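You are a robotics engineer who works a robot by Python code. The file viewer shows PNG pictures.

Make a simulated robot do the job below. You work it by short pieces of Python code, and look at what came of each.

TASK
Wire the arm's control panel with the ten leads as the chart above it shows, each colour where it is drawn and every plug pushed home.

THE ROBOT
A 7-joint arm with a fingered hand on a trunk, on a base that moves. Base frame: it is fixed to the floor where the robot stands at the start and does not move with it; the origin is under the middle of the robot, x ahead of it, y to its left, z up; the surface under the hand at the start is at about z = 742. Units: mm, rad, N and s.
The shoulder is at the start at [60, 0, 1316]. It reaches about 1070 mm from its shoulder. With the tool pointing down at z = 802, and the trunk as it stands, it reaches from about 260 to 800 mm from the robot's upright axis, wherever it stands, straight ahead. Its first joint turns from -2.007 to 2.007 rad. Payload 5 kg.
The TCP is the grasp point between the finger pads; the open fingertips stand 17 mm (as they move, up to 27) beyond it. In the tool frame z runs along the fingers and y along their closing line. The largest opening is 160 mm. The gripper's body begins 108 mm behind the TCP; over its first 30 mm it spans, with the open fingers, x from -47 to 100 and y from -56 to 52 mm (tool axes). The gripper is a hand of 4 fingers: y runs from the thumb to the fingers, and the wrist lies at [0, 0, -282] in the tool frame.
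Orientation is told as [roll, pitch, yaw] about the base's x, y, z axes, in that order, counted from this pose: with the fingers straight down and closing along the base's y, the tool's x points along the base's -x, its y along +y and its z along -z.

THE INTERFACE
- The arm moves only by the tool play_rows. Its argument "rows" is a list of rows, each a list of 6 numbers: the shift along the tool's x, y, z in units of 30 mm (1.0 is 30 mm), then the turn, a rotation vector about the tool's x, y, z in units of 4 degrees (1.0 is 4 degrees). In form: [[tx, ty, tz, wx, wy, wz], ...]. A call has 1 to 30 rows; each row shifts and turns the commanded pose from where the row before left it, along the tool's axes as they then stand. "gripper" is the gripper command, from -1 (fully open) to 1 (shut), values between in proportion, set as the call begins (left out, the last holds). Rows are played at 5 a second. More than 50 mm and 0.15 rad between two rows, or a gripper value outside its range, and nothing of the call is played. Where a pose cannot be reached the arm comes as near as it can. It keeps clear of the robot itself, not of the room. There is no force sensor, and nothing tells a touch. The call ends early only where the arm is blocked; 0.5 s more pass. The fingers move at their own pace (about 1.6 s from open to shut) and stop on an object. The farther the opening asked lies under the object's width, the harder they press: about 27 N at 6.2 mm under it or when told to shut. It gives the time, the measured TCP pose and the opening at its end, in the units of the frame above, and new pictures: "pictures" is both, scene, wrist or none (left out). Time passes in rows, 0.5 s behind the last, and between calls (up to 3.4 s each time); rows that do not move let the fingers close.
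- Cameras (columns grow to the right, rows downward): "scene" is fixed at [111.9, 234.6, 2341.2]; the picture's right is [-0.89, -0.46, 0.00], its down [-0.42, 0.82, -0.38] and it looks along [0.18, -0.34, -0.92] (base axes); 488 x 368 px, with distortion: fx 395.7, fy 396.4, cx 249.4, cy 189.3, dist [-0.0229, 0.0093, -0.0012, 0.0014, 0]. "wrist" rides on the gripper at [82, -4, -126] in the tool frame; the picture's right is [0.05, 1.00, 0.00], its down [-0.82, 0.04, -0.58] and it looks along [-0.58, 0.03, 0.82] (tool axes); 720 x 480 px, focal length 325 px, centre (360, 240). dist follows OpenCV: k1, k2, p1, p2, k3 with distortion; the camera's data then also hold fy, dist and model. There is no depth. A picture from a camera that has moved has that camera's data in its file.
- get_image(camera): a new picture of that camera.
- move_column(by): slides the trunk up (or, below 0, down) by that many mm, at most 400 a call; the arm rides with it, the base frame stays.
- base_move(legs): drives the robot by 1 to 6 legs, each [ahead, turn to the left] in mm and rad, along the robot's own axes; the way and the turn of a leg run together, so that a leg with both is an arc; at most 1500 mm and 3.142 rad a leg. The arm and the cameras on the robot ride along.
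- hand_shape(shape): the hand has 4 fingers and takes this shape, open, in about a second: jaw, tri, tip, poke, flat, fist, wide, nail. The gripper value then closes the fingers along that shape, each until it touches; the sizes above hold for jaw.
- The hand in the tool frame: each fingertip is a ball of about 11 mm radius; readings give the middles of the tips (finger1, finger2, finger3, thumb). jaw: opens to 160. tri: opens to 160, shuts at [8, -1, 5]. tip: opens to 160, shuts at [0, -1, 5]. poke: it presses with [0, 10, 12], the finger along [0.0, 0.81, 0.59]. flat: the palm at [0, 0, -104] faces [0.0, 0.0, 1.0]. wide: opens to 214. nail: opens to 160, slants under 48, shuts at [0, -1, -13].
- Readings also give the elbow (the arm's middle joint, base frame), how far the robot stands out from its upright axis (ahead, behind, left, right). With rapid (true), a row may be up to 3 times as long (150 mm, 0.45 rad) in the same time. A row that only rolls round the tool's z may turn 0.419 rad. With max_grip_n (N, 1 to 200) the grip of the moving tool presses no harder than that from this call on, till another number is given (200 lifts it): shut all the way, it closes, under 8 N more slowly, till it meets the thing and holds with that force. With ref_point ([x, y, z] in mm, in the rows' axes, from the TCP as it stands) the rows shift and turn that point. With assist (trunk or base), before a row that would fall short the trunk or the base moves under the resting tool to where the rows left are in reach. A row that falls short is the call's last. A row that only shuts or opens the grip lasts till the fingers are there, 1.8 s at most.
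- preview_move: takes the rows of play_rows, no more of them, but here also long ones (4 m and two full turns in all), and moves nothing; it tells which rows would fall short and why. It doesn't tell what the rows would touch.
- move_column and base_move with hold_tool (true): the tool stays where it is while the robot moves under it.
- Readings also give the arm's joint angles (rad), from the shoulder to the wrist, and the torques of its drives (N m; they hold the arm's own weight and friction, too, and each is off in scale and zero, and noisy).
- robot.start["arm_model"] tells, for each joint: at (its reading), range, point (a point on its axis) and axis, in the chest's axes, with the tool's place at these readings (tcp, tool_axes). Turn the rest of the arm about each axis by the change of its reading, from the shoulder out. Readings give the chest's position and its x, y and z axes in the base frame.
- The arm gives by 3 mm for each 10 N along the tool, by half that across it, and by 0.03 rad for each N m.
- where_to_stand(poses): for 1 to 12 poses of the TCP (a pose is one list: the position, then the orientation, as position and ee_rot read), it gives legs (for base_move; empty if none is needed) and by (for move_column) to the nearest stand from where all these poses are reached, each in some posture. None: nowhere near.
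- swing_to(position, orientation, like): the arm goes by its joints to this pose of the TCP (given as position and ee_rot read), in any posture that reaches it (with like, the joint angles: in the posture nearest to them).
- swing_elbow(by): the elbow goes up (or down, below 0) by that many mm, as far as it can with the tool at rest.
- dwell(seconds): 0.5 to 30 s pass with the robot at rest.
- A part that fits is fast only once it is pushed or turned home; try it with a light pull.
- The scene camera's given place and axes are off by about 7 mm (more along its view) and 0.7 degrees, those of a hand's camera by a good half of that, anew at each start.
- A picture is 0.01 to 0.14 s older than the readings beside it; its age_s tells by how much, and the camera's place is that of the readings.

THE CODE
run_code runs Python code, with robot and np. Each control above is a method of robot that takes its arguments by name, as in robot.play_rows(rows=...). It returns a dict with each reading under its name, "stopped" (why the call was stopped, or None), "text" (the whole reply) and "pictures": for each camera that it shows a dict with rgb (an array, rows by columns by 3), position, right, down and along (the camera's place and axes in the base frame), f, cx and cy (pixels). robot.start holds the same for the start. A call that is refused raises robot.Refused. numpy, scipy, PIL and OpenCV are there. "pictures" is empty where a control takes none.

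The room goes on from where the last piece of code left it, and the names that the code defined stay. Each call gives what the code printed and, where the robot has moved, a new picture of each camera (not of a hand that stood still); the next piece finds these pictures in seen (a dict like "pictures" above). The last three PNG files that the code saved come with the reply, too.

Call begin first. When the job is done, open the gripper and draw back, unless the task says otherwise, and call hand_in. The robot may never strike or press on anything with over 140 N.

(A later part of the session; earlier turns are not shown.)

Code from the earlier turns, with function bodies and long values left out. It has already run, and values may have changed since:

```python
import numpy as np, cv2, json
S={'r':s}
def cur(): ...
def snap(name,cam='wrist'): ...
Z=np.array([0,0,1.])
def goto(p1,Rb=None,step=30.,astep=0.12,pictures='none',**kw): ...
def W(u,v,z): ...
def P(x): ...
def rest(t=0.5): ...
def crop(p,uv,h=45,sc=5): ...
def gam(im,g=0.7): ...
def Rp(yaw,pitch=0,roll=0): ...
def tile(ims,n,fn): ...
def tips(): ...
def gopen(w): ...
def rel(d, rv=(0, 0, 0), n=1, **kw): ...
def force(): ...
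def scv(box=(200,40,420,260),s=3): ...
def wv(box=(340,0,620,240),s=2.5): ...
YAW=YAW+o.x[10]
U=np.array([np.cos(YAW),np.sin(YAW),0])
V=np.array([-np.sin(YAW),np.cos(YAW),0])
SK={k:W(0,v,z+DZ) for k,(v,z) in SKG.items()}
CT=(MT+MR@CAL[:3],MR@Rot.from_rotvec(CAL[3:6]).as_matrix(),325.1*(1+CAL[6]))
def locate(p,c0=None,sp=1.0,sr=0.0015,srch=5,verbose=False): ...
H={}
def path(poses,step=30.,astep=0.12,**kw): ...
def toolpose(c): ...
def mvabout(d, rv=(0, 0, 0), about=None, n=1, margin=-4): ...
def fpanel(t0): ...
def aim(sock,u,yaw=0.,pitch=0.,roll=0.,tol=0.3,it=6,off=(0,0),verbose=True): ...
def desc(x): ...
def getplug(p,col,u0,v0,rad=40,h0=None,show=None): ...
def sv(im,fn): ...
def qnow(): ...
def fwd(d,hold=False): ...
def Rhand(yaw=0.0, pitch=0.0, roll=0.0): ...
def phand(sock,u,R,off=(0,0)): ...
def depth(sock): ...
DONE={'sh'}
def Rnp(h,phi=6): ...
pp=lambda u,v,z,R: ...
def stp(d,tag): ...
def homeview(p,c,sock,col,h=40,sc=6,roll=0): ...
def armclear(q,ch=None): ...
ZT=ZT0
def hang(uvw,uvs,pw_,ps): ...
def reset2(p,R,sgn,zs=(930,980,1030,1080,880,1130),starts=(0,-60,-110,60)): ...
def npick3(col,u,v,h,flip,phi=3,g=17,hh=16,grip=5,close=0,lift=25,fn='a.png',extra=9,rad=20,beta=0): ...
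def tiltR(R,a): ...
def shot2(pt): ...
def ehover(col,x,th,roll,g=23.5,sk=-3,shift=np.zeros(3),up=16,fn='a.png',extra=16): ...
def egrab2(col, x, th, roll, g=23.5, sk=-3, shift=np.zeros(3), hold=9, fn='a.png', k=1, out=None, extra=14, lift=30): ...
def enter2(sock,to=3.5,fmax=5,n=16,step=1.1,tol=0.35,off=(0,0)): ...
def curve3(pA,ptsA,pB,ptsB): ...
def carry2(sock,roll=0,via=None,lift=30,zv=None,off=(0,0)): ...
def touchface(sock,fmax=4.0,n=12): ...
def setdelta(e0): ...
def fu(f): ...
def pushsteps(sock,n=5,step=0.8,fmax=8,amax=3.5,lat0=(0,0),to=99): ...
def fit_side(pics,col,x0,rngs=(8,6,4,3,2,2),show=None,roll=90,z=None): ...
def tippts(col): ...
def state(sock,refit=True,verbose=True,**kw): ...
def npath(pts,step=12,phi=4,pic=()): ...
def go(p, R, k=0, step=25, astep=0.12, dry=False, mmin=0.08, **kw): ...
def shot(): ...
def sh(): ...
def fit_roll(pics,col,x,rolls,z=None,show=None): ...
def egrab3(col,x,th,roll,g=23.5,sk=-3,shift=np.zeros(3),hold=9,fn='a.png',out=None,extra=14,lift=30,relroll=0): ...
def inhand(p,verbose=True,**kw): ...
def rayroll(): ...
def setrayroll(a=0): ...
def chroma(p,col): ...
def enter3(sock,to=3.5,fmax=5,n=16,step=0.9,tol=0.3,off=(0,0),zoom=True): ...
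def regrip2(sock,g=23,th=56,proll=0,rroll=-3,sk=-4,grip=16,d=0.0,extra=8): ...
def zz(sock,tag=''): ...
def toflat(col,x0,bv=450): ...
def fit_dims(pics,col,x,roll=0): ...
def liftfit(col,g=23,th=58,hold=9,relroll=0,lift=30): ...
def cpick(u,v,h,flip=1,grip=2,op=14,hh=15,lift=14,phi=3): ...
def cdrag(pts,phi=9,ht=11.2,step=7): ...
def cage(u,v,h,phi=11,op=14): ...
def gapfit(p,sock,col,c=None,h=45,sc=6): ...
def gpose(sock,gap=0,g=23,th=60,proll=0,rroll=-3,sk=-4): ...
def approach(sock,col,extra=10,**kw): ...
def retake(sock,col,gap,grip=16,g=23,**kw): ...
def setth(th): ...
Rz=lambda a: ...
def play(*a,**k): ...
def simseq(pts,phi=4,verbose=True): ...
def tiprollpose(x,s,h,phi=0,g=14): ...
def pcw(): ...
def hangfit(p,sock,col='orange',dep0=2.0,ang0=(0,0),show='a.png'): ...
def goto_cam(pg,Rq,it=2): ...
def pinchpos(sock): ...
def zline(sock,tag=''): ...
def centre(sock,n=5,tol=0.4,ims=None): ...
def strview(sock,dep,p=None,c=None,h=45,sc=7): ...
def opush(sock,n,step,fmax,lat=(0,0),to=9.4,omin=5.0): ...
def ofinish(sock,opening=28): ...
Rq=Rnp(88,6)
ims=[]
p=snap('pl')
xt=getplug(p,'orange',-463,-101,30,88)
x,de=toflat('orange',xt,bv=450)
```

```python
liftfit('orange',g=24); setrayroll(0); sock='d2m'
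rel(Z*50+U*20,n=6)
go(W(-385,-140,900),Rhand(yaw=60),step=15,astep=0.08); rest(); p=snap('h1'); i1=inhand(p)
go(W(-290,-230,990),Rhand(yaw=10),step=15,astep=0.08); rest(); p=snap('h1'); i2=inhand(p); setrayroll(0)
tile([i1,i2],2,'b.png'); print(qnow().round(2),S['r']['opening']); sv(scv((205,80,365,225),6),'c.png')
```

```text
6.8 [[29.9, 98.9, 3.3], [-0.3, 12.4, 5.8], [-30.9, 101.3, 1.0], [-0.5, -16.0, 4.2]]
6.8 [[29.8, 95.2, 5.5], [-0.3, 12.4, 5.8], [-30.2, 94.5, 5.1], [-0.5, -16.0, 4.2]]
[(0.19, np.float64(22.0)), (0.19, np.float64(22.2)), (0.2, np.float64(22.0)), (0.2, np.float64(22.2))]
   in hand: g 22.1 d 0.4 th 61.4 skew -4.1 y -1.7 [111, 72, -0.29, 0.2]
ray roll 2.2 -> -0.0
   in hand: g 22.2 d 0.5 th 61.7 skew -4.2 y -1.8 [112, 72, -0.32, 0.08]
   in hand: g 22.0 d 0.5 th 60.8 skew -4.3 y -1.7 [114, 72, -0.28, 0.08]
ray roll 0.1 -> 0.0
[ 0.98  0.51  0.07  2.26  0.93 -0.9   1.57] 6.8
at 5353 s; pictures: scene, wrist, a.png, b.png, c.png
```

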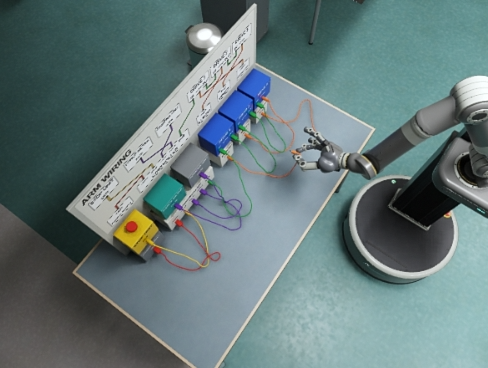

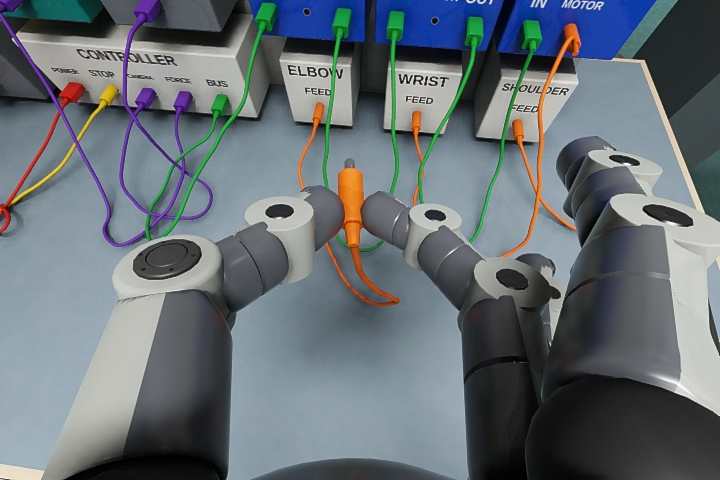

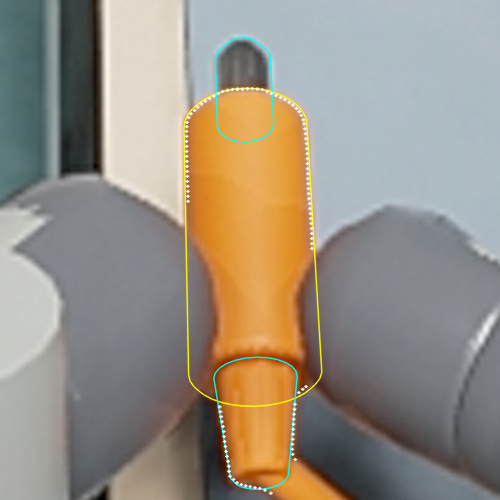

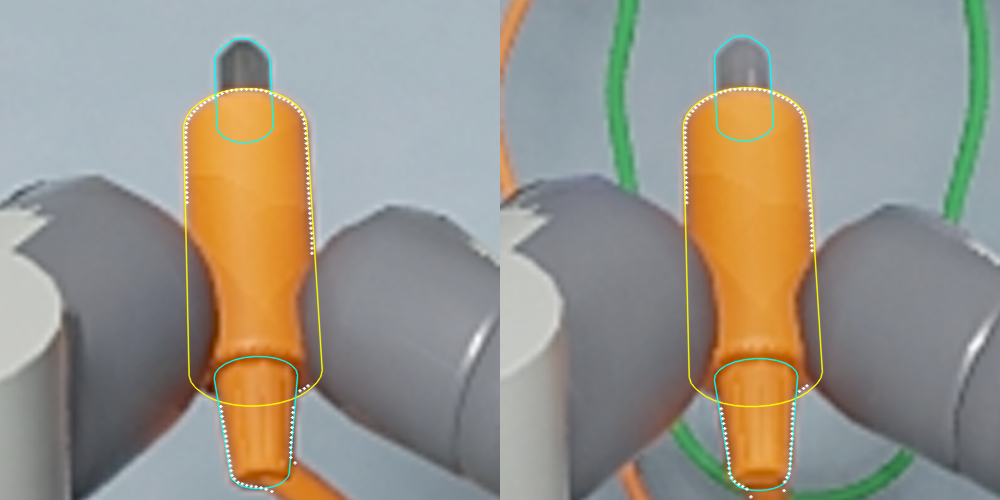

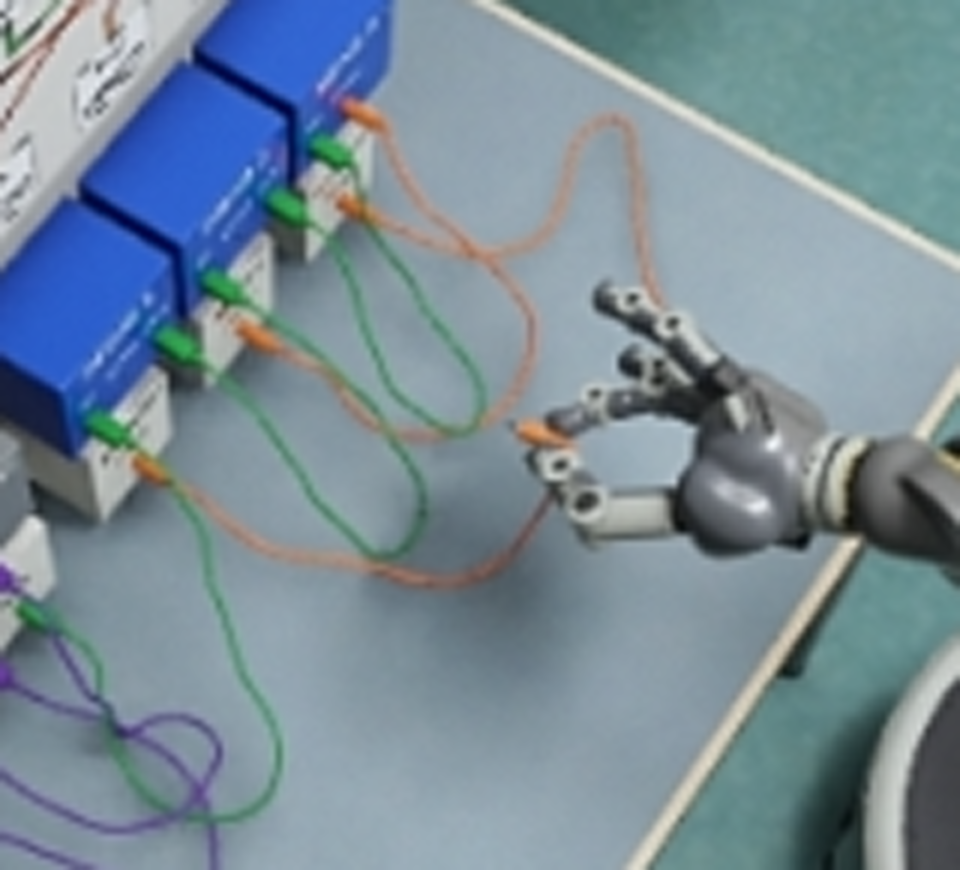

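```python
go(W(-215,-285,975),Rhand(yaw=0),step=15,astep=0.08)
fwd(135,hold=True)
go(W(-200,-285,965),Rhand(roll=-65),step=15,astep=0.08); rest(); p=snap('h1'); i1=inhand(p)
H['kw']=dict(sa=(0.004,0.05,0.1)); setrayroll(0)
Rq=Rhand(roll=-65); t0=force()[1]
path([(phand(sock,-110,Rq,(-10,28)),Rq),(phand(sock,-60,Rq,(-10,18)),Rq)],step=12); rest(); snap('q'); sv(wv((0,0,720,480),1.3),'b.png'); im1=state(sock)
tile([i1,im1],2,'a.png'); print(qnow().round(2))
```

```text
base [-855.2  -427.14] 89.2 None []
   in hand: g 21.9 d 0.3 th 62.8 skew -4.2 y -1.7 [109, 71, -0.05, 0.17]
ray roll 0.0 -> -0.0
tip [-61.3   -8.15  18.49] roll,up,left [-64.6  -0.3   0.2] idle -74.5 k 46 | g 21.9 d 0.1 th 62.7 skew -4.5 y -1.7 [108, 71, -0.02, 0.3]
[ 0.9   1.07 -0.34  1.69  1.38 -1.11  0.57]
at 5365 s; pictures: scene, wrist, b.png, a.png
```

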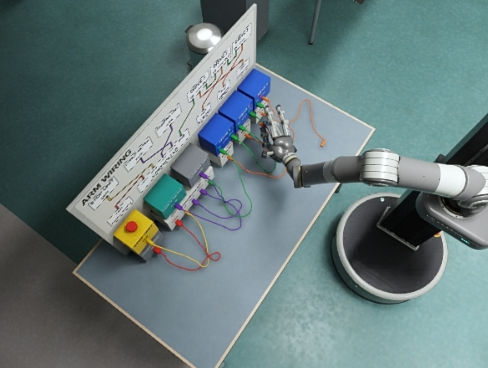

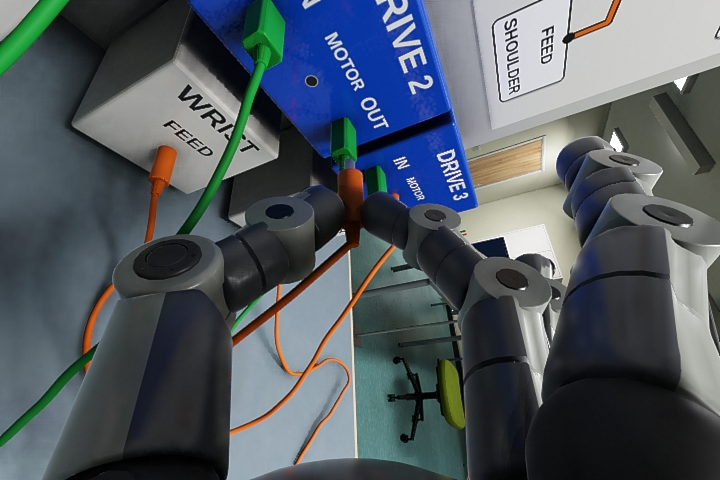

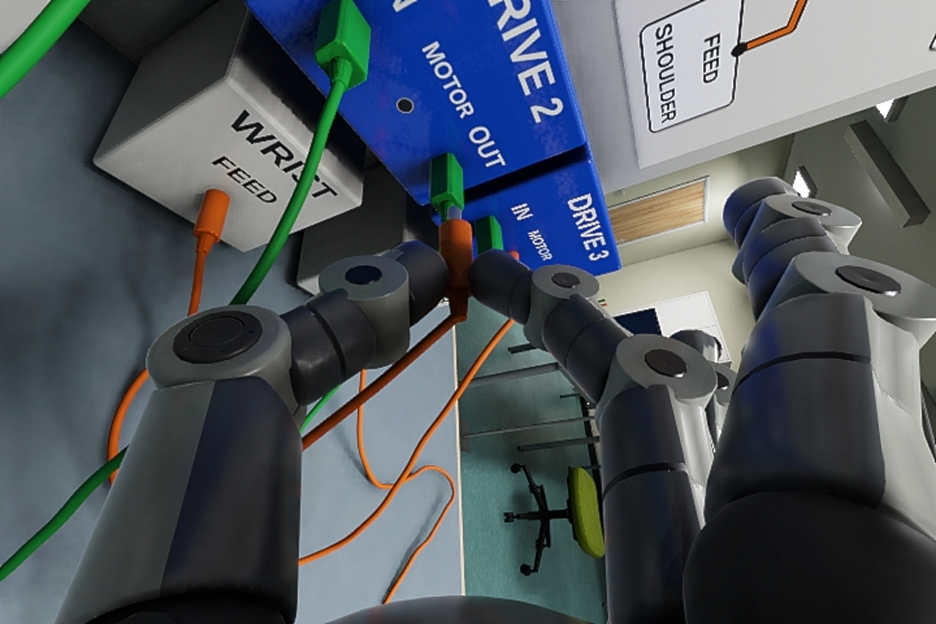

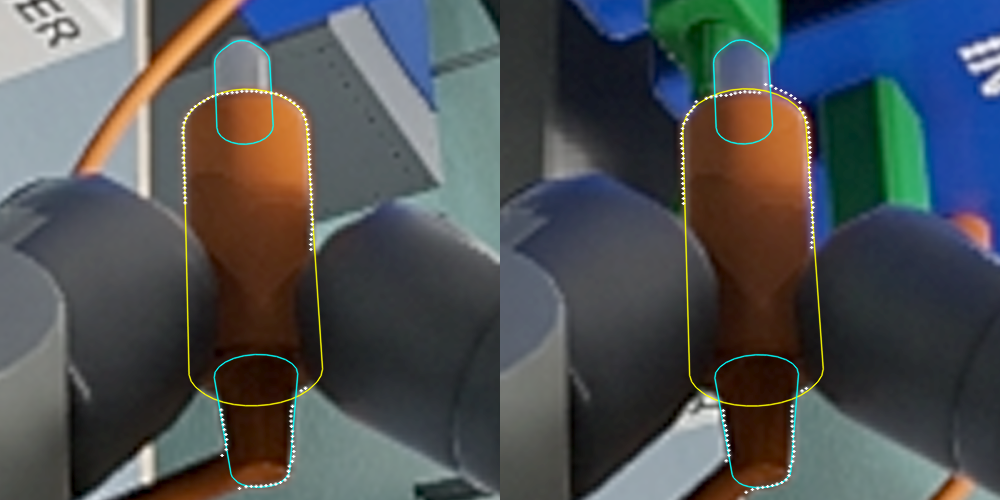

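```python
path([(phand(sock,-22,Rq,(-6,10)),Rq)],step=8); rest(); H['kw']=dict(sa=(0.004,0.004,0.03))
im=aim(sock,-5.5,roll=-65,off=(0,9),tol=0.8,it=4)
im2=touchface(sock,fmax=3); tile([im,im2],2,'a.png')
```

```text
tip [-22.83  -3.38   9.53] roll,up,left [-65.   -0.1   0.3] idle -36.2 k 43 | g 21.5 d -0.4 th 62.6 skew -4.6 y -1.6 [109, 71, 0.06, 0.24]
tip [-5.86 -1.29  9.68] roll,up,left [-65.1   0.6  -0.1] idle -19.3 k 38 | g 21.7 d -0.1 th 62.6 skew -3.7 y -1.6 [109, 72, 0.24, 0.31]
tip [-5.26 -0.36  9.  ] roll,up,left [-65.    0.3   0.1] idle -18.8 k 37 | g 21.7 d 0.2 th 62.6 skew -4.0 y -1.7 [107, 70, 0.12, 0.12]
 dep -1.1 e [-3.9 -0.   8.6] ang [-65.    0.4   0.1] idle -17 F [ 0.4  0.3 -0.7] | g 21.7 d 0.2 th 62.6 skew -4.0 y -1.7 [109,  0.19
 dep 0.2 e [-2.9  0.3  8.4] ang [-65.    0.3   0.2] idle -16 F [ 1.5  0.2 -1.7] | g 21.7 d 0.1 th 62.6 skew -4.1 y -1.7 [109,  0.11
 dep 0.5 e [-2.5  0.3  8.5] ang [-65.    0.2   0.1] idle -16 F [-3.3 -0.1 -0.5] | g 21.6 d 0.6 th 62.6 skew -4.1 y -1.7 [109,  0.16
 dep 0.3 e [-2.6  0.3  8.3] ang [-65.    0.3   0.1] idle -16 F [-1.4 -0.1 -1.4] | g 21.4 d 0.3 th 62.6 skew -4.0 y -1.7 [109,  0.13
 dep 0.2 e [-2.5  0.   8.1] ang [-65.    0.6  -0.1] idle -15 F [-4.3 -0.2 -1.5] | g 21.0 d 0.2 th 62.6 skew -3.7 y -1.6 [107,  0.13
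 dep 0.2 e [-2.8  0.4  8.3] ang [-65.    0.6  -0.1] idle -15 F [-6.6 -0.3 -1.6] | g 21.2 d -0.0 th 62.6 skew -3.7 y -1.6 [108, 0.15
at 5372 s; pictures: scene, wrist, a.png
```

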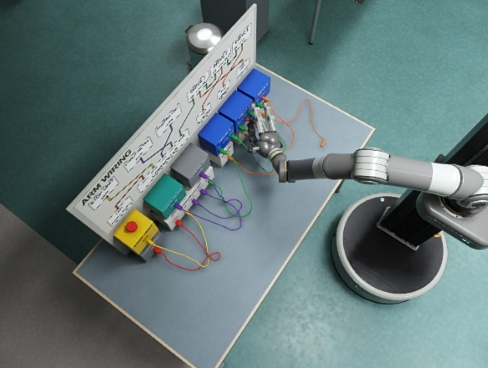

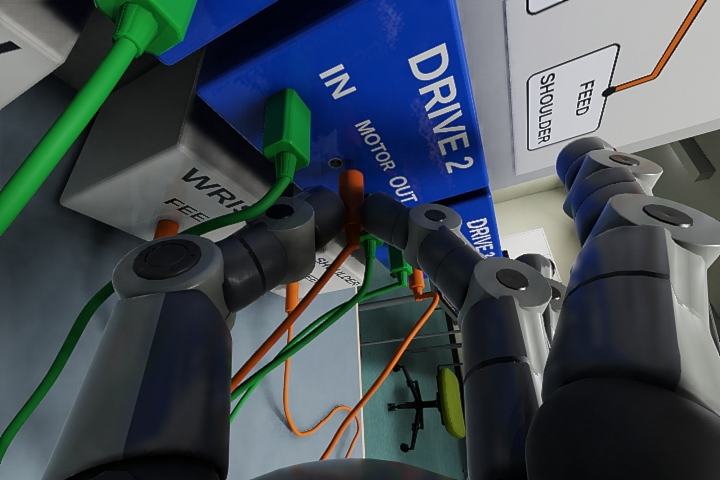

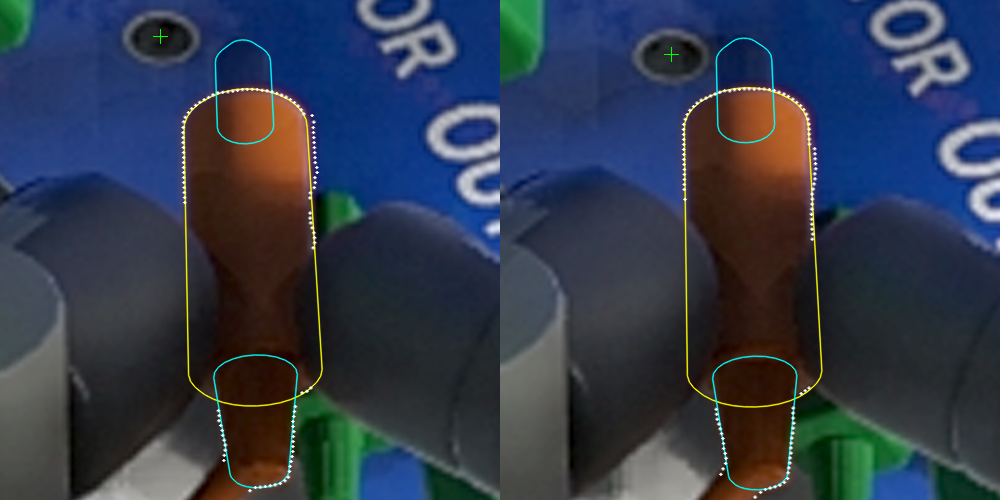

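```python
setdelta(-2.7); mvabout([-7,0,0],margin=-3); im=aim(sock,-3.0,roll=-65); sv(im,'b.png')
print(enter3(sock,to=4.0,fmax=4.6,n=18))
```

```text
along ray 4.1 -> g 23.9 d 3.1
tip [-4.29 -2.32  7.6 ] roll,up,left [-65.    0.2   0.3] idle -19.6 k 37 | g 23.6 d 3.1 th 62.5 skew -4.3 y -1.8 [105, 68, 0.39, 0.13]
tip [-2.7  -0.21 -0.61] roll,up,left [-65.    0.    0.4] idle -18.1 k 40 | g 23.7 d 3.1 th 62.5 skew -4.5 y -1.8 [101, 68, 0.29, 0.19]
tip [-2.4   0.02 -0.4 ] roll,up,left [-65.    0.    0.5] idle -17.8 k 40 | g 23.7 d 3.1 th 62.5 skew -4.5 y -1.8 [103, 68, 0.29, 0.21]
tip [-2.47 -0.01 -0.27] roll,up,left [-65.    0.    0.5] idle -17.9 k 40 | g 23.7 d 3.1 th 62.4 skew -4.5 y -1.8 [102, 68, 0.29, 0.2]
 dep -2.5 e [-2.5 -0.   0.2] ang [-65.    0.1   0.5] idle -18 F [ 0.7  0.  -0.4] | g 23.6 d 3.1 th 62.3 skew -4.4 y -1.8 [102,  0.17
 dep -1.3 e [-1.6  0.4  0.2] ang [-65.    0.2   0.6] idle -17 F [-1.3  0.6  0.7] | g 23.6 d 3.1 th 62.3 skew -4.4 y -1.8 [102,  0.19
 dep -1.6 e [-1.4 -0.3  0.2] ang [-65.    0.2   0.7] idle -17 F [-1.1  0.2  0.2] | g 23.6 d 3.1 th 62.2 skew -4.4 y -1.8 [103,  0.21
 dep -0.9 e [-1.1  0.1  0.3] ang [-65.    0.3   0.7] idle -16 F [-2.8 -0.1  0.9] | g 23.5 d 3.1 th 62.2 skew -4.4 y -1.8 [106,  0.24
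 dep -0.9 e [-0.9  0.1  0.2] ang [-65.    0.6   0.6] idle -16 F [-1.2 -0.4  0.5] | g 23.3 d 3.1 th 62.1 skew -4.1 y -1.8 [104,  0.17
 dep -0.7 e [-0.3 -0.3 -0. ] ang [-65.    0.6   0.7] idle -15 F [-2.9 -0.3  1.3] | g 23.3 d 3.1 th 62.0 skew -4.1 y -1.8 [105,  0.22
 dep 0.2 e [0.2 0.1 0.1] ang [-65.    1.    0.5] idle -15 F [-3.  -0.3  0.1] | g 23.1 d 3.1 th 61.9 skew -3.7 y -1.7 [103,  0.2
 dep 0.4 e [ 0.6 -0.1  0. ] ang [-65.    1.    0.6] idle -14 F [-3.  -0.2  0.6] | g 23.1 d 3.1 th 61.9 skew -3.8 y -1.7 [104,  0.18
 dep 0.8 e [ 1.  -0.1 -0. ] ang [-65.    1.1   0.6] idle -14 F [-6.7 -0.1  1.9] | g 23.1 d 3.1 th 61.8 skew -3.7 y -1.7 [105,  0.18
 dep 1.5 e [1.6 0.  0.1] ang [-65.    1.2   0.7] idle -13 F [-6.4 -0.8  1.3] | g 22.9 d 3.1 th 61.7 skew -3.6 y -1.7 [108,  0.16
1.457325459087686
at 5379 s; pictures: scene, wrist, b.png, a.png
```

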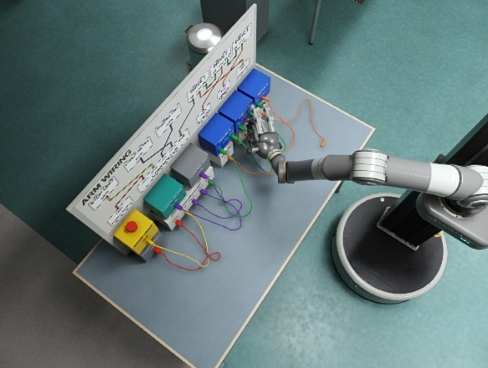

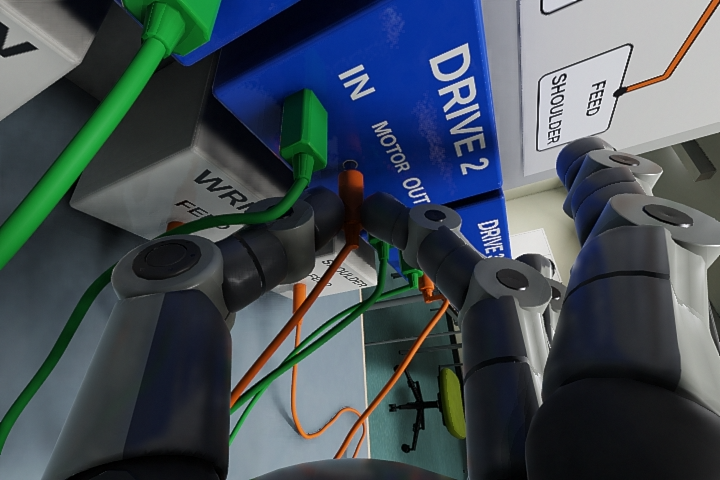

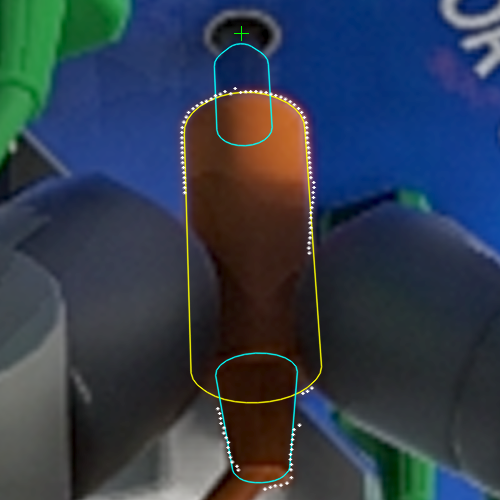

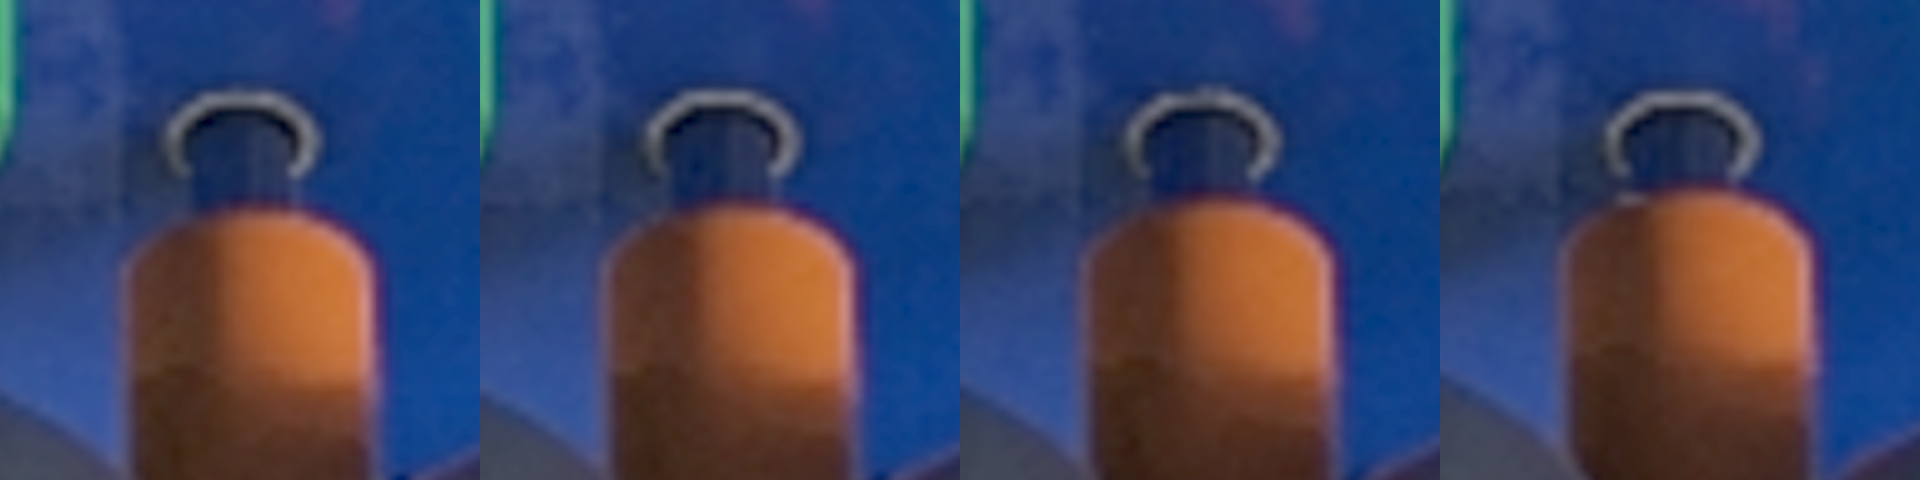

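```python
zline(sock); tile([strview(sock,1.5),strview(sock,2.5)],2,'a.png')
```

```text
o 7.8 pinch [-31.    2.1   1.4] dep 1.5 ang [1.2 0.7] idle -13 F [-6.4 -0.8  1.3] fu -4.8 k 36 | g 22.9 d 3.1 th 61.7 skew -3.6 y -
at 5379 s; pictures: a.png
```

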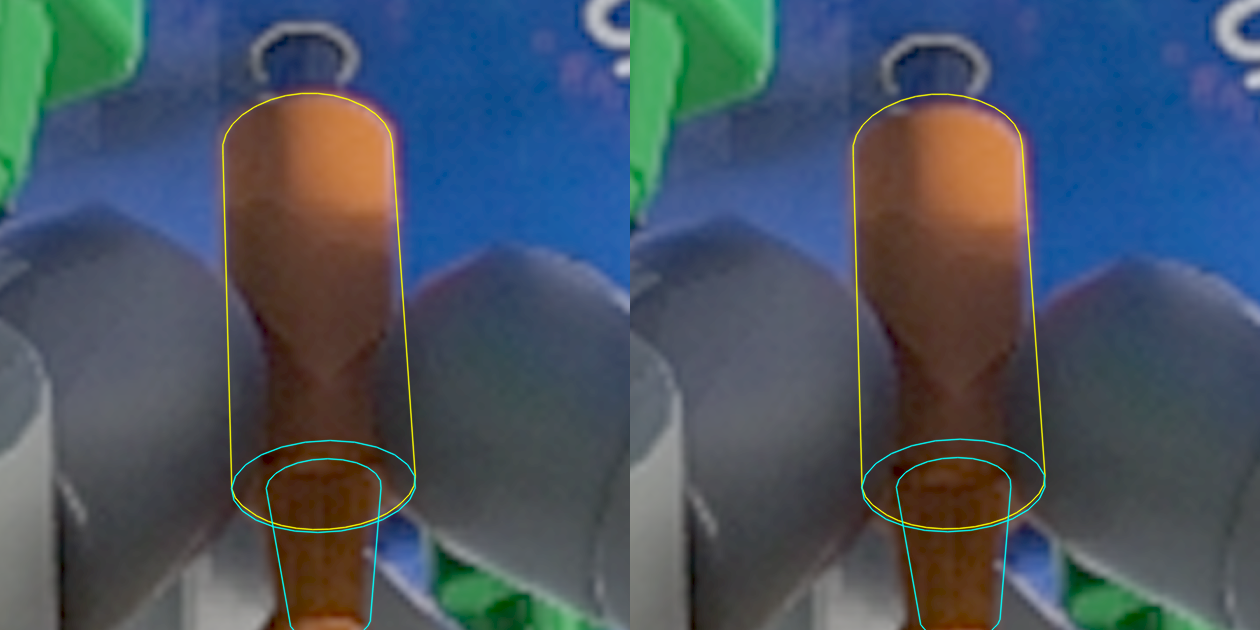

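```python
play([[0]*6]*2,gripper=1,max_grip_n=13,margin=-9); rest()
opush(sock,3,0.9,8.5,lat=(2.1,1.2),to=2.9,omin=6.0)
```

```text
start o 6.8 pinch [-30.7   2.2   1.8] dep 1.9 ang [1.4 0.6] idle -13 F [-5.6 -0.1  0.3] fu -5.2 k 36 | g 22.9 d 3.1 th 61.6 skew -3.4 y -
push o 6.8 pinch [-29.9   1.9   1.7] dep 2.5 ang [1.4 0.7] idle -12 F [-4.9 -0.7 -0. ] fu -4.9 k 36 | g 22.9 d 3.1 th 61.6 skew -3.5 y -
push o 6.8 pinch [-29.7   2.    1.7] dep 2.7 ang [1.4 0.7] idle -12 F [-7.2 -0.4  0.5] fu -6.6 k 36 | g 22.8 d 3.1 th 61.6 skew -3.4 y -
push o 6.9 pinch [-29.5   1.9   1.6] dep 2.7 ang [1.4 0.7] idle -12 F [-11.5  -0.2   2.3] fu -8.7 k 36 | g 22.8 d 3.1 th 61.5 skew -3.4 y -
at 5382 s; pictures: scene, wrist, a.png
```

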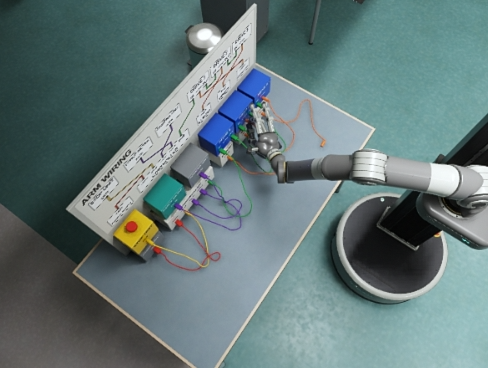

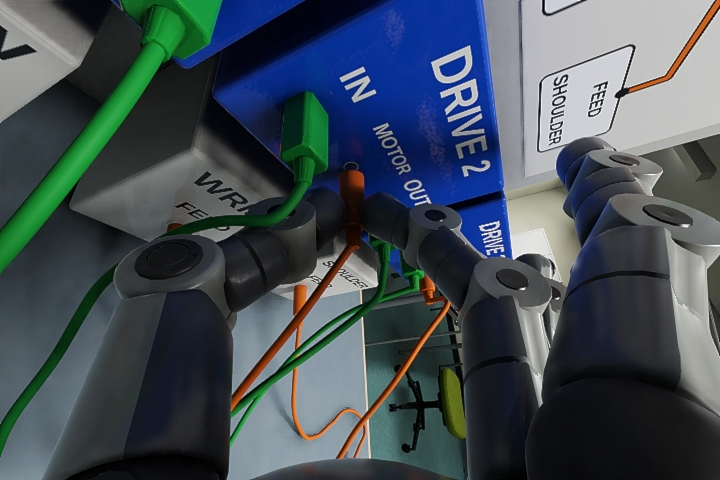

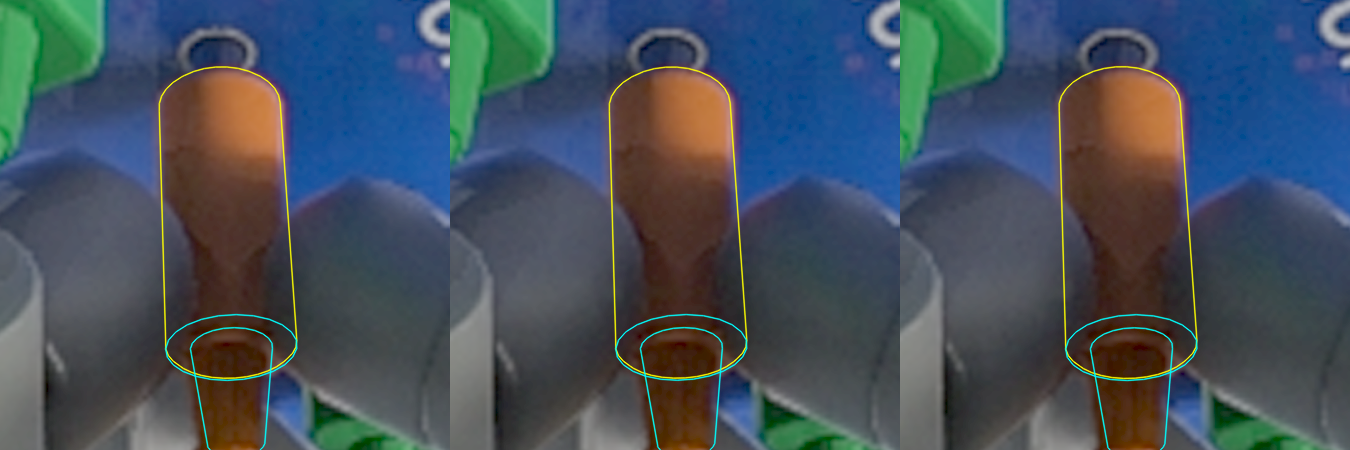

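```python
def oregrip(sock,cdir=-0.6,g=23.0,grip=4):
    for i in range(4):
        f=fpanel(H['t0'])
        if f[0]>-3.0: break
        mvabout([0.3*f[0],0,0],margin=-9); pc_,f,im=zline(sock,'ease')
    dep=depth(sock)+0.2; play([[0]*6]*2,gripper=gopen(18),margin=-9); rest()
    p=snap('rg'); c,k=locate(p); tp,tR=toolpose(c); i0=strview(sock,dep,p,c)
    cd=np.array([0,np.sin(np.radians(65)),np.cos(np.radians(65))])
    tgt=SK[sock]+U*(dep-9.5-g)+V*cd[1]*cdir+Z*cd[2]*cdir
    goto_cam(tgt-tR@np.array([0,-0.3,5.4]),cur()[1]); p=snap('rg'); c,k=locate(p); i1=strview(sock,dep,p,c)
    fr=SK[sock]+U*(dep-9.5); Rm_=Rp(YAW,0,np.radians(-65)); H['t0']=force()[1]
    H.update(hp=CT[0]+CT[1]@c[1].T@(fr-c[0]),hR=CT[1]@c[1].T@Rm_,g=g,d=cdir*0,sd=0.3,sg=1.0); H['kw']=dict(sa=(0.004,0.01,0.03))
    play([[0]*6]*3,gripper=1,max_grip_n=grip,margin=-9); rest(); zline(sock,'regrip'); tile([i0,i1,strview(sock,dep)],3,'a.png')
oregrip(sock)
```

```text
ease o 6.8 pinch [-30.    2.1   1.8] dep 2.9 ang [1.3 0.9] idle -12 F [-1.2  0.6  1. ] fu 0.0 k 36 | g 23.1 d 3.1 th 61.5 skew -3.7 y -
regrip o 7.9 pinch [-30.5   0.3  -0.2] dep 2.7 ang [ 1.6 -0.3] idle -19 F [ 1.1  0.5 -0.8] fu 0.1 k 36 | g 23.2 d -0.1 th 62.5 skew -2.7 y
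at 5387 s; pictures: scene, wrist, a.png
```

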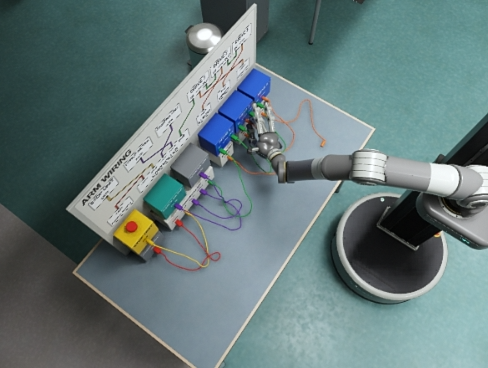

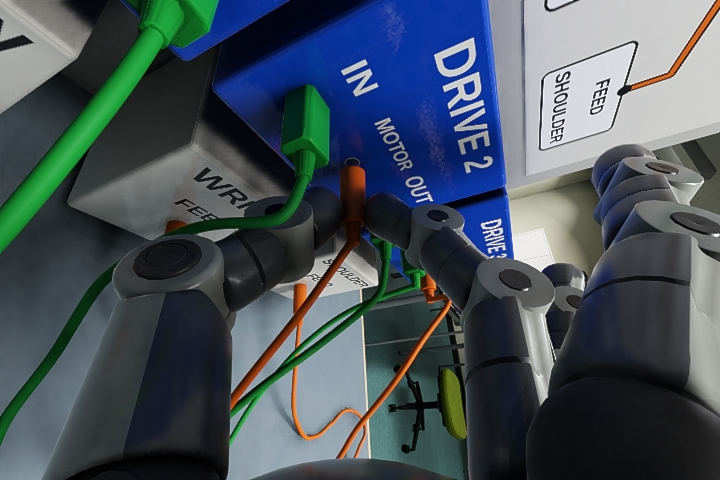

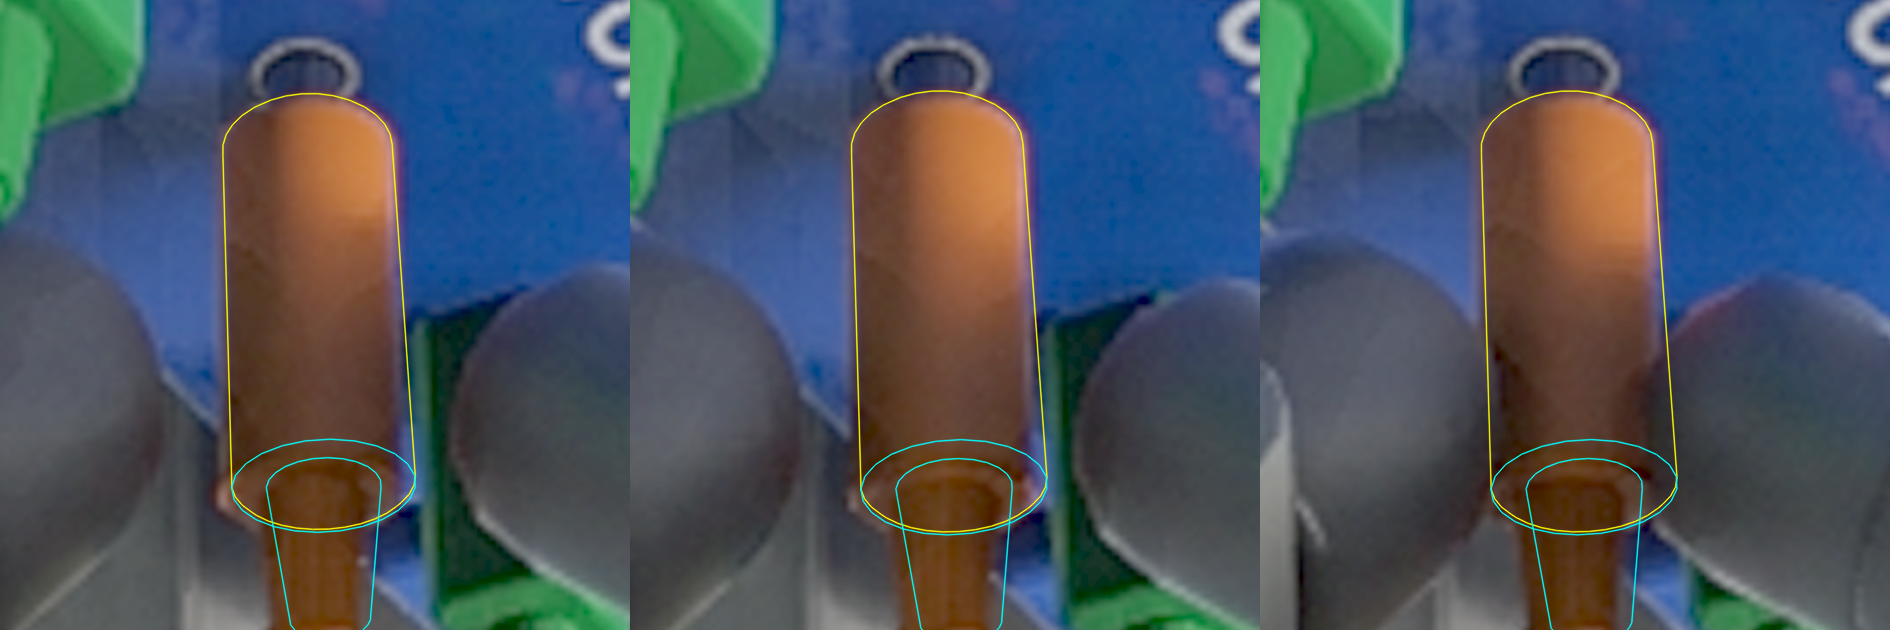

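```python
mvabout([0,0.6,0.8],margin=-8); play([[0]*6]*2,gripper=1,max_grip_n=14,margin=-9); rest()
opush(sock,16,1.1,18,lat=(0.8,0.6),to=11,omin=5.5)
```

```text
start o 7.3 pinch [-30.1   0.3   0.4] dep 2.8 ang [1.3 0.1] idle -13 F [-0.   0.1 -0.4] fu -0.5 k 36 | g 22.7 d -0.1 th 62.2 skew -3.2 y 
push o 7.2 pinch [-29.8   0.7   0.4] dep 3.0 ang [1.5 0.1] idle -13 F [-2.4 -0.6 -1.1] fu -3.7 k 36 | g 22.3 d -0.0 th 62.1 skew -3.1 y 
push o 7.3 pinch [-29.7   0.6   0.9] dep 3.1 ang [1.4 0.1] idle -13 F [-6.4 -0.2 -0. ] fu -6.4 k 36 | g 22.3 d 0.0 th 62.1 skew -3.1 y -
push o 7.3 pinch [-29.5   0.9   0.7] dep 3.3 ang [ 1.8 -0.1] idle -13 F [-6.4 -0.9  0.6] fu -5.7 k 36 | g 22.2 d 0.0 th 62.1 skew -2.7 y -
push o 7.8 pinch [-28.7   0.9   0.3] dep 3.8 ang [ 2.3 -0.3] idle -12 F [-8.3 -0.7  0.5] fu -7.7 k 36 | g 22.0 d 0.0 th 62.0 skew -2.1 y -
push o 7.8 pinch [-28.4   0.7   0.4] dep 3.9 ang [ 2.1 -0.2] idle -11 F [-9.6 -0.6 -0.1] fu -9.7 k 35 | g 21.9 d 0.0 th 61.9 skew -2.4 y -
push o 7.8 pinch [-27.9   1.1   0.5] dep 4.5 ang [ 2.1 -0.3] idle -11 F [-9.8 -0.5 -0.5] fu -10.4 k 35 | g 21.7 d 0.1 th 61.9 skew -2.3 y -
push o 7.9 pinch [-27.5   0.9   0.5] dep 4.8 ang [ 2.  -0.2] idle -10 F [-13.1  -0.2   0.6] fu -12.4 k 34 | g 21.7 d 0.1 th 61.9 skew -2.4 y -
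push o 7.9 pinch [-24.9   1.1   0.8] dep 7.8 ang [ 1.9 -0.1] idle -8 F [-10.2   0.    0. ] fu -10.2 k 32 | g 21.8 d 0.0 th 61.9 skew -2.6 y -
push o 7.9 pinch [-24.4   0.9   0.9] dep 8.1 ang [1.8 0.1] idle -7 F [-8.5 -0.1 -0.9] fu -9.6 k 30 | g 21.7 d 0.0 th 61.8 skew -2.8 y -
push o 7.9 pinch [-24.    1.4   0.6] dep 8.8 ang [1.7 0.1] idle -7 F [-12.    0.6   1.5] fu -10.2 k 30 | g 21.9 d 0.1 th 61.8 skew -2.9 y -
push o 8.3 pinch [-24.    0.9   1.3] dep 8.8 ang [1.9 0.1] idle -7 F [-16.5   0.8   2.5] fu -13.5 k 30 | g 22.0 d 0.1 th 61.8 skew -2.7 y -
push o 8.2 pinch [-23.5   1.1   1.2] dep 8.9 ang [ 1.8 -0.1] idle -6 F [-15.1   0.    2. ] fu -12.7 k 30 | g 21.5 d 0.1 th 61.9 skew -2.7 y -
push o 8.7 pinch [-23.3   1.2   0.9] dep 9.0 ang [ 1.8 -0.1] idle -6 F [-17.4   1.1   2.3] fu -14.6 k 30 | g 21.4 d 0.1 th 61.9 skew -2.7 y -
push o 9.3 pinch [-22.7   1.1   0.5] dep 8.9 ang [ 2.  -0.1] idle -5 F [-20.2   0.9   2.3] fu -17.4 k 30 | g 20.9 d 0.1 th 61.9 skew -2.5 y -
at 5395 s; pictures: scene, wrist, a.png
```

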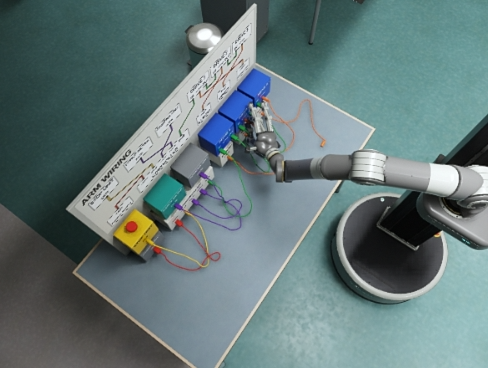

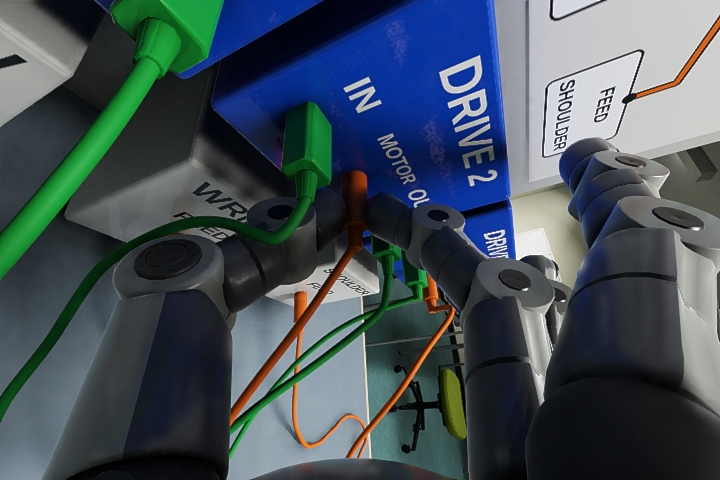

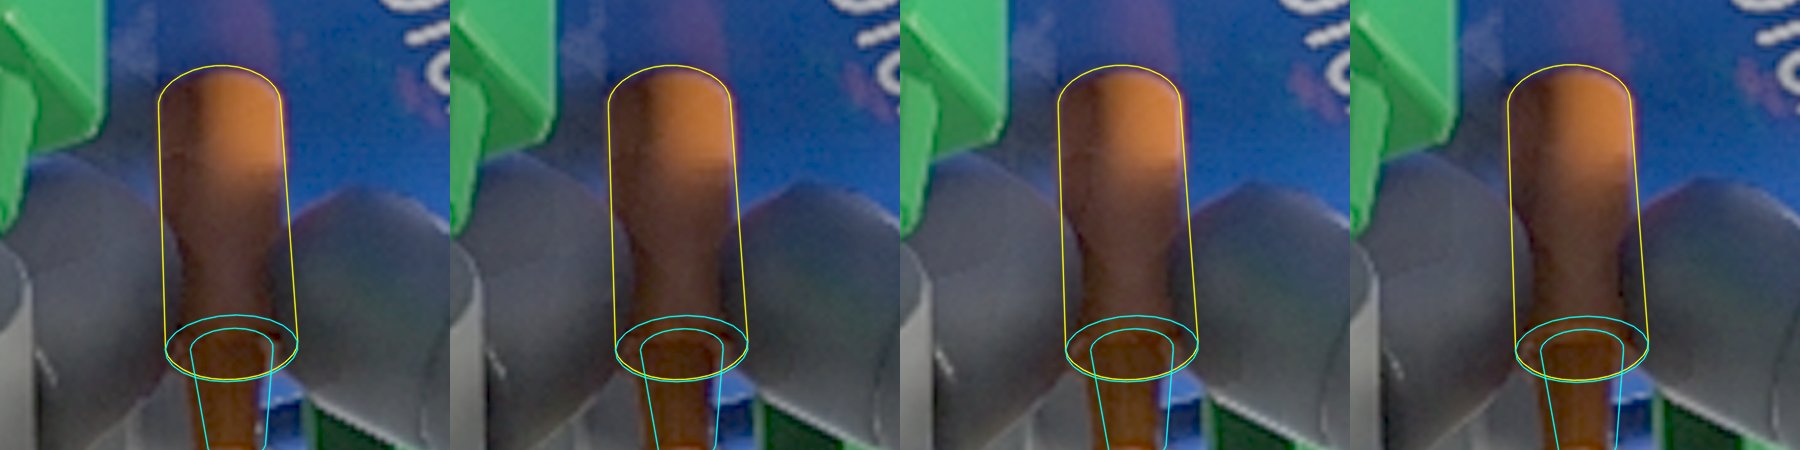

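```python
import inspect, time
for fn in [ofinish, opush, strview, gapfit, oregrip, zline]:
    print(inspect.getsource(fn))
print(sock, DONE)
```

```text
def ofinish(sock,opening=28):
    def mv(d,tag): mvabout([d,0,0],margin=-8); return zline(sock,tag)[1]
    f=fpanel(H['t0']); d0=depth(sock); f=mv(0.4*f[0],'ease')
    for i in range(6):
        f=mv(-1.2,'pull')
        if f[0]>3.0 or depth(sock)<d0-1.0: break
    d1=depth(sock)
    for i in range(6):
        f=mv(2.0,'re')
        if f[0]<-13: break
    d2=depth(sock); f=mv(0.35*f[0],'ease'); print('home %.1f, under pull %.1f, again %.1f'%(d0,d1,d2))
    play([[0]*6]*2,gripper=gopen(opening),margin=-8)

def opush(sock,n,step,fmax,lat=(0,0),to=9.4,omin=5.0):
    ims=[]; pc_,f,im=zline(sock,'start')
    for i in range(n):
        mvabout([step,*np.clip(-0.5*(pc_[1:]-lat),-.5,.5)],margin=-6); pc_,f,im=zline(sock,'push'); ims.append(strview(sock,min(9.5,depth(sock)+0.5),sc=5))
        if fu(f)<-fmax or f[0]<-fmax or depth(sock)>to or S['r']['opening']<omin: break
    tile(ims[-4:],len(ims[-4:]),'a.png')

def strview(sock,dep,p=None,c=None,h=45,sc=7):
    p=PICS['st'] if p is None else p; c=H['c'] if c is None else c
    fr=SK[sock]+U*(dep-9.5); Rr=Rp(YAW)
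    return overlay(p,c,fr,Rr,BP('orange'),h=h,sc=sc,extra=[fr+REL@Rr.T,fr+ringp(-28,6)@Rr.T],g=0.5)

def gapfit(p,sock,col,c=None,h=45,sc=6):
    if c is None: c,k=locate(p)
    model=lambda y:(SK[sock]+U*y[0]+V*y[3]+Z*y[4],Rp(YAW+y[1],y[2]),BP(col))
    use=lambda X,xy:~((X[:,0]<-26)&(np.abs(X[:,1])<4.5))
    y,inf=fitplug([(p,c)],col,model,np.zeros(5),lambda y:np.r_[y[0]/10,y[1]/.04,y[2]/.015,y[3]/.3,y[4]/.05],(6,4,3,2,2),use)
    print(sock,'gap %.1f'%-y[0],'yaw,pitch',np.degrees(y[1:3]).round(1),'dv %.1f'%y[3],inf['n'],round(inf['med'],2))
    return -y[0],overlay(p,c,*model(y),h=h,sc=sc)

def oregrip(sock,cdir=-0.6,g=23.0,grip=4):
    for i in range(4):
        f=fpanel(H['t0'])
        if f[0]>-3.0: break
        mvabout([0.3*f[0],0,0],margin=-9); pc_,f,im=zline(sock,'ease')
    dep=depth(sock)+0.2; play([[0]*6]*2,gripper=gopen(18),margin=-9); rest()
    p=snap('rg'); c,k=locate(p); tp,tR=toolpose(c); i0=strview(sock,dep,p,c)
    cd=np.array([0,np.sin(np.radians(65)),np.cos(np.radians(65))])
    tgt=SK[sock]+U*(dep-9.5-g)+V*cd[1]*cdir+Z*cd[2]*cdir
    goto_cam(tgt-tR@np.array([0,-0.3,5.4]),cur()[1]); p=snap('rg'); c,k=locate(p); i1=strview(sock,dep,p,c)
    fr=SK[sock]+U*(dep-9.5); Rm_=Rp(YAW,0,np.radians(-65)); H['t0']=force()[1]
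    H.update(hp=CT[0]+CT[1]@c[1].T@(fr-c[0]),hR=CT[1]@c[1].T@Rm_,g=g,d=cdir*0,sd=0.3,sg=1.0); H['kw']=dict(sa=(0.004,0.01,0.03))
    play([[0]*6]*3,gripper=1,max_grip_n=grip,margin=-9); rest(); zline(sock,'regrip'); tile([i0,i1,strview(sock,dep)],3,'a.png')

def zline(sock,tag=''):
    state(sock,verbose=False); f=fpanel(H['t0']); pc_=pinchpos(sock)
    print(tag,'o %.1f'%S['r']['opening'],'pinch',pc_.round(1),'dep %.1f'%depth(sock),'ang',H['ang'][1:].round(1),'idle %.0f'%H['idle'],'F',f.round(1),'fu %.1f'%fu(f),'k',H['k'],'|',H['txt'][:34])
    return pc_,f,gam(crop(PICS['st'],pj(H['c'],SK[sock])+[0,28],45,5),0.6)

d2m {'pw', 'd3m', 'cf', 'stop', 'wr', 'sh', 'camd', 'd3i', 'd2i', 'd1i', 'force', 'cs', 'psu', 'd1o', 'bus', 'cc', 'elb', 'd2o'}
at 5395 s; pictures: none, as the robot has not moved
```

```python
ofinish(sock)
rest(); p=snap('d2m_done'); c,k=locate(p)
g_,im=gapfit(p,sock,'orange',c)
tile([strview(sock,9.5,p,c),im],2,'a.png')
```

```text
ease o 8.7 pinch [-23.7   0.7   1. ] dep 8.8 ang [1.1 0.6] idle -6 F [-3.4  2.3 -0.2] fu -3.6 k 30 | g 21.7 d 0.1 th 61.9 skew -3.5 y -
pull o 8.3 pinch [-23.7   0.7   1. ] dep 8.8 ang [1.1 0.6] idle -6 F [-1.7  2.   0.3] fu -1.3 k 31 | g 21.8 d 0.0 th 61.9 skew -3.6 y -
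pull o 8.2 pinch [-24.    0.5   1.1] dep 8.7 ang [1.1 0.8] idle -7 F [ 3.8  1.8 -1.2] fu 2.4 k 31 | g 22.0 d 0.0 th 61.8 skew -3.7 y -
re o 8.1 pinch [-24.    0.4   1.1] dep 8.6 ang [1.1 0.8] idle -7 F [-2.8  2.3  1.4] fu -1.1 k 31 | g 22.0 d 0.0 th 61.7 skew -3.7 y -
re o 8.1 pinch [-23.8   0.4   1. ] dep 8.6 ang [1.2 0.8] idle -6 F [-6.2  2.5  1.5] fu -4.4 k 31 | g 21.8 d 0.0 th 61.6 skew -3.7 y -
re o 8.1 pinch [-23.5   0.4   0.8] dep 8.5 ang [1.4 0.7] idle -6 F [-10.2   2.1   1.6] fu -8.3 k 30 | g 21.5 d 0.1 th 61.5 skew -3.4 y -
re o 8.3 pinch [-22.8   0.    1. ] dep 8.6 ang [1.6 0.7] idle -6 F [-14.4   2.2   2.6] fu -11.3 k 30 | g 21.2 d 0.1 th 61.5 skew -3.2 y -
ease o 8.0 pinch [-23.3   0.6   0.2] dep 8.6 ang [1.7 0.9] idle -6 F [-5.3  2.8  2.1] fu -2.8 k 31 | g 21.4 d 0.0 th 61.4 skew -3.3 y -
home 8.9, under pull 8.7, again 8.6
d2m gap 1.6 yaw,pitch [0.1 1.6] dv 1.0 82 0.12
Traceback (most recent call last):
  File "code631", line 4, in <module>
    tile([strview(sock,9.5,p,c),im],2,'a.png')
    ~~~~^^^^^^^^^^^^^^^^^^^^^^^^^^^^^^^^^^^^^^
  File "code22", line 79, in tile
    Image.fromarray(np.vstack([np.hstack(ims[i:i+n]) for i in range(0,len(ims),n)])).save(fn)
                               ~~~~~~~~~^^^^^^^^^^^^
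ValueError: all the input array dimensions except for the concatenation axis must match exactly, but along dimension 0, the array at index 0 has size 630 and the array at index 1 has size 540
at 5401 s; pictures: scene, wrist
```

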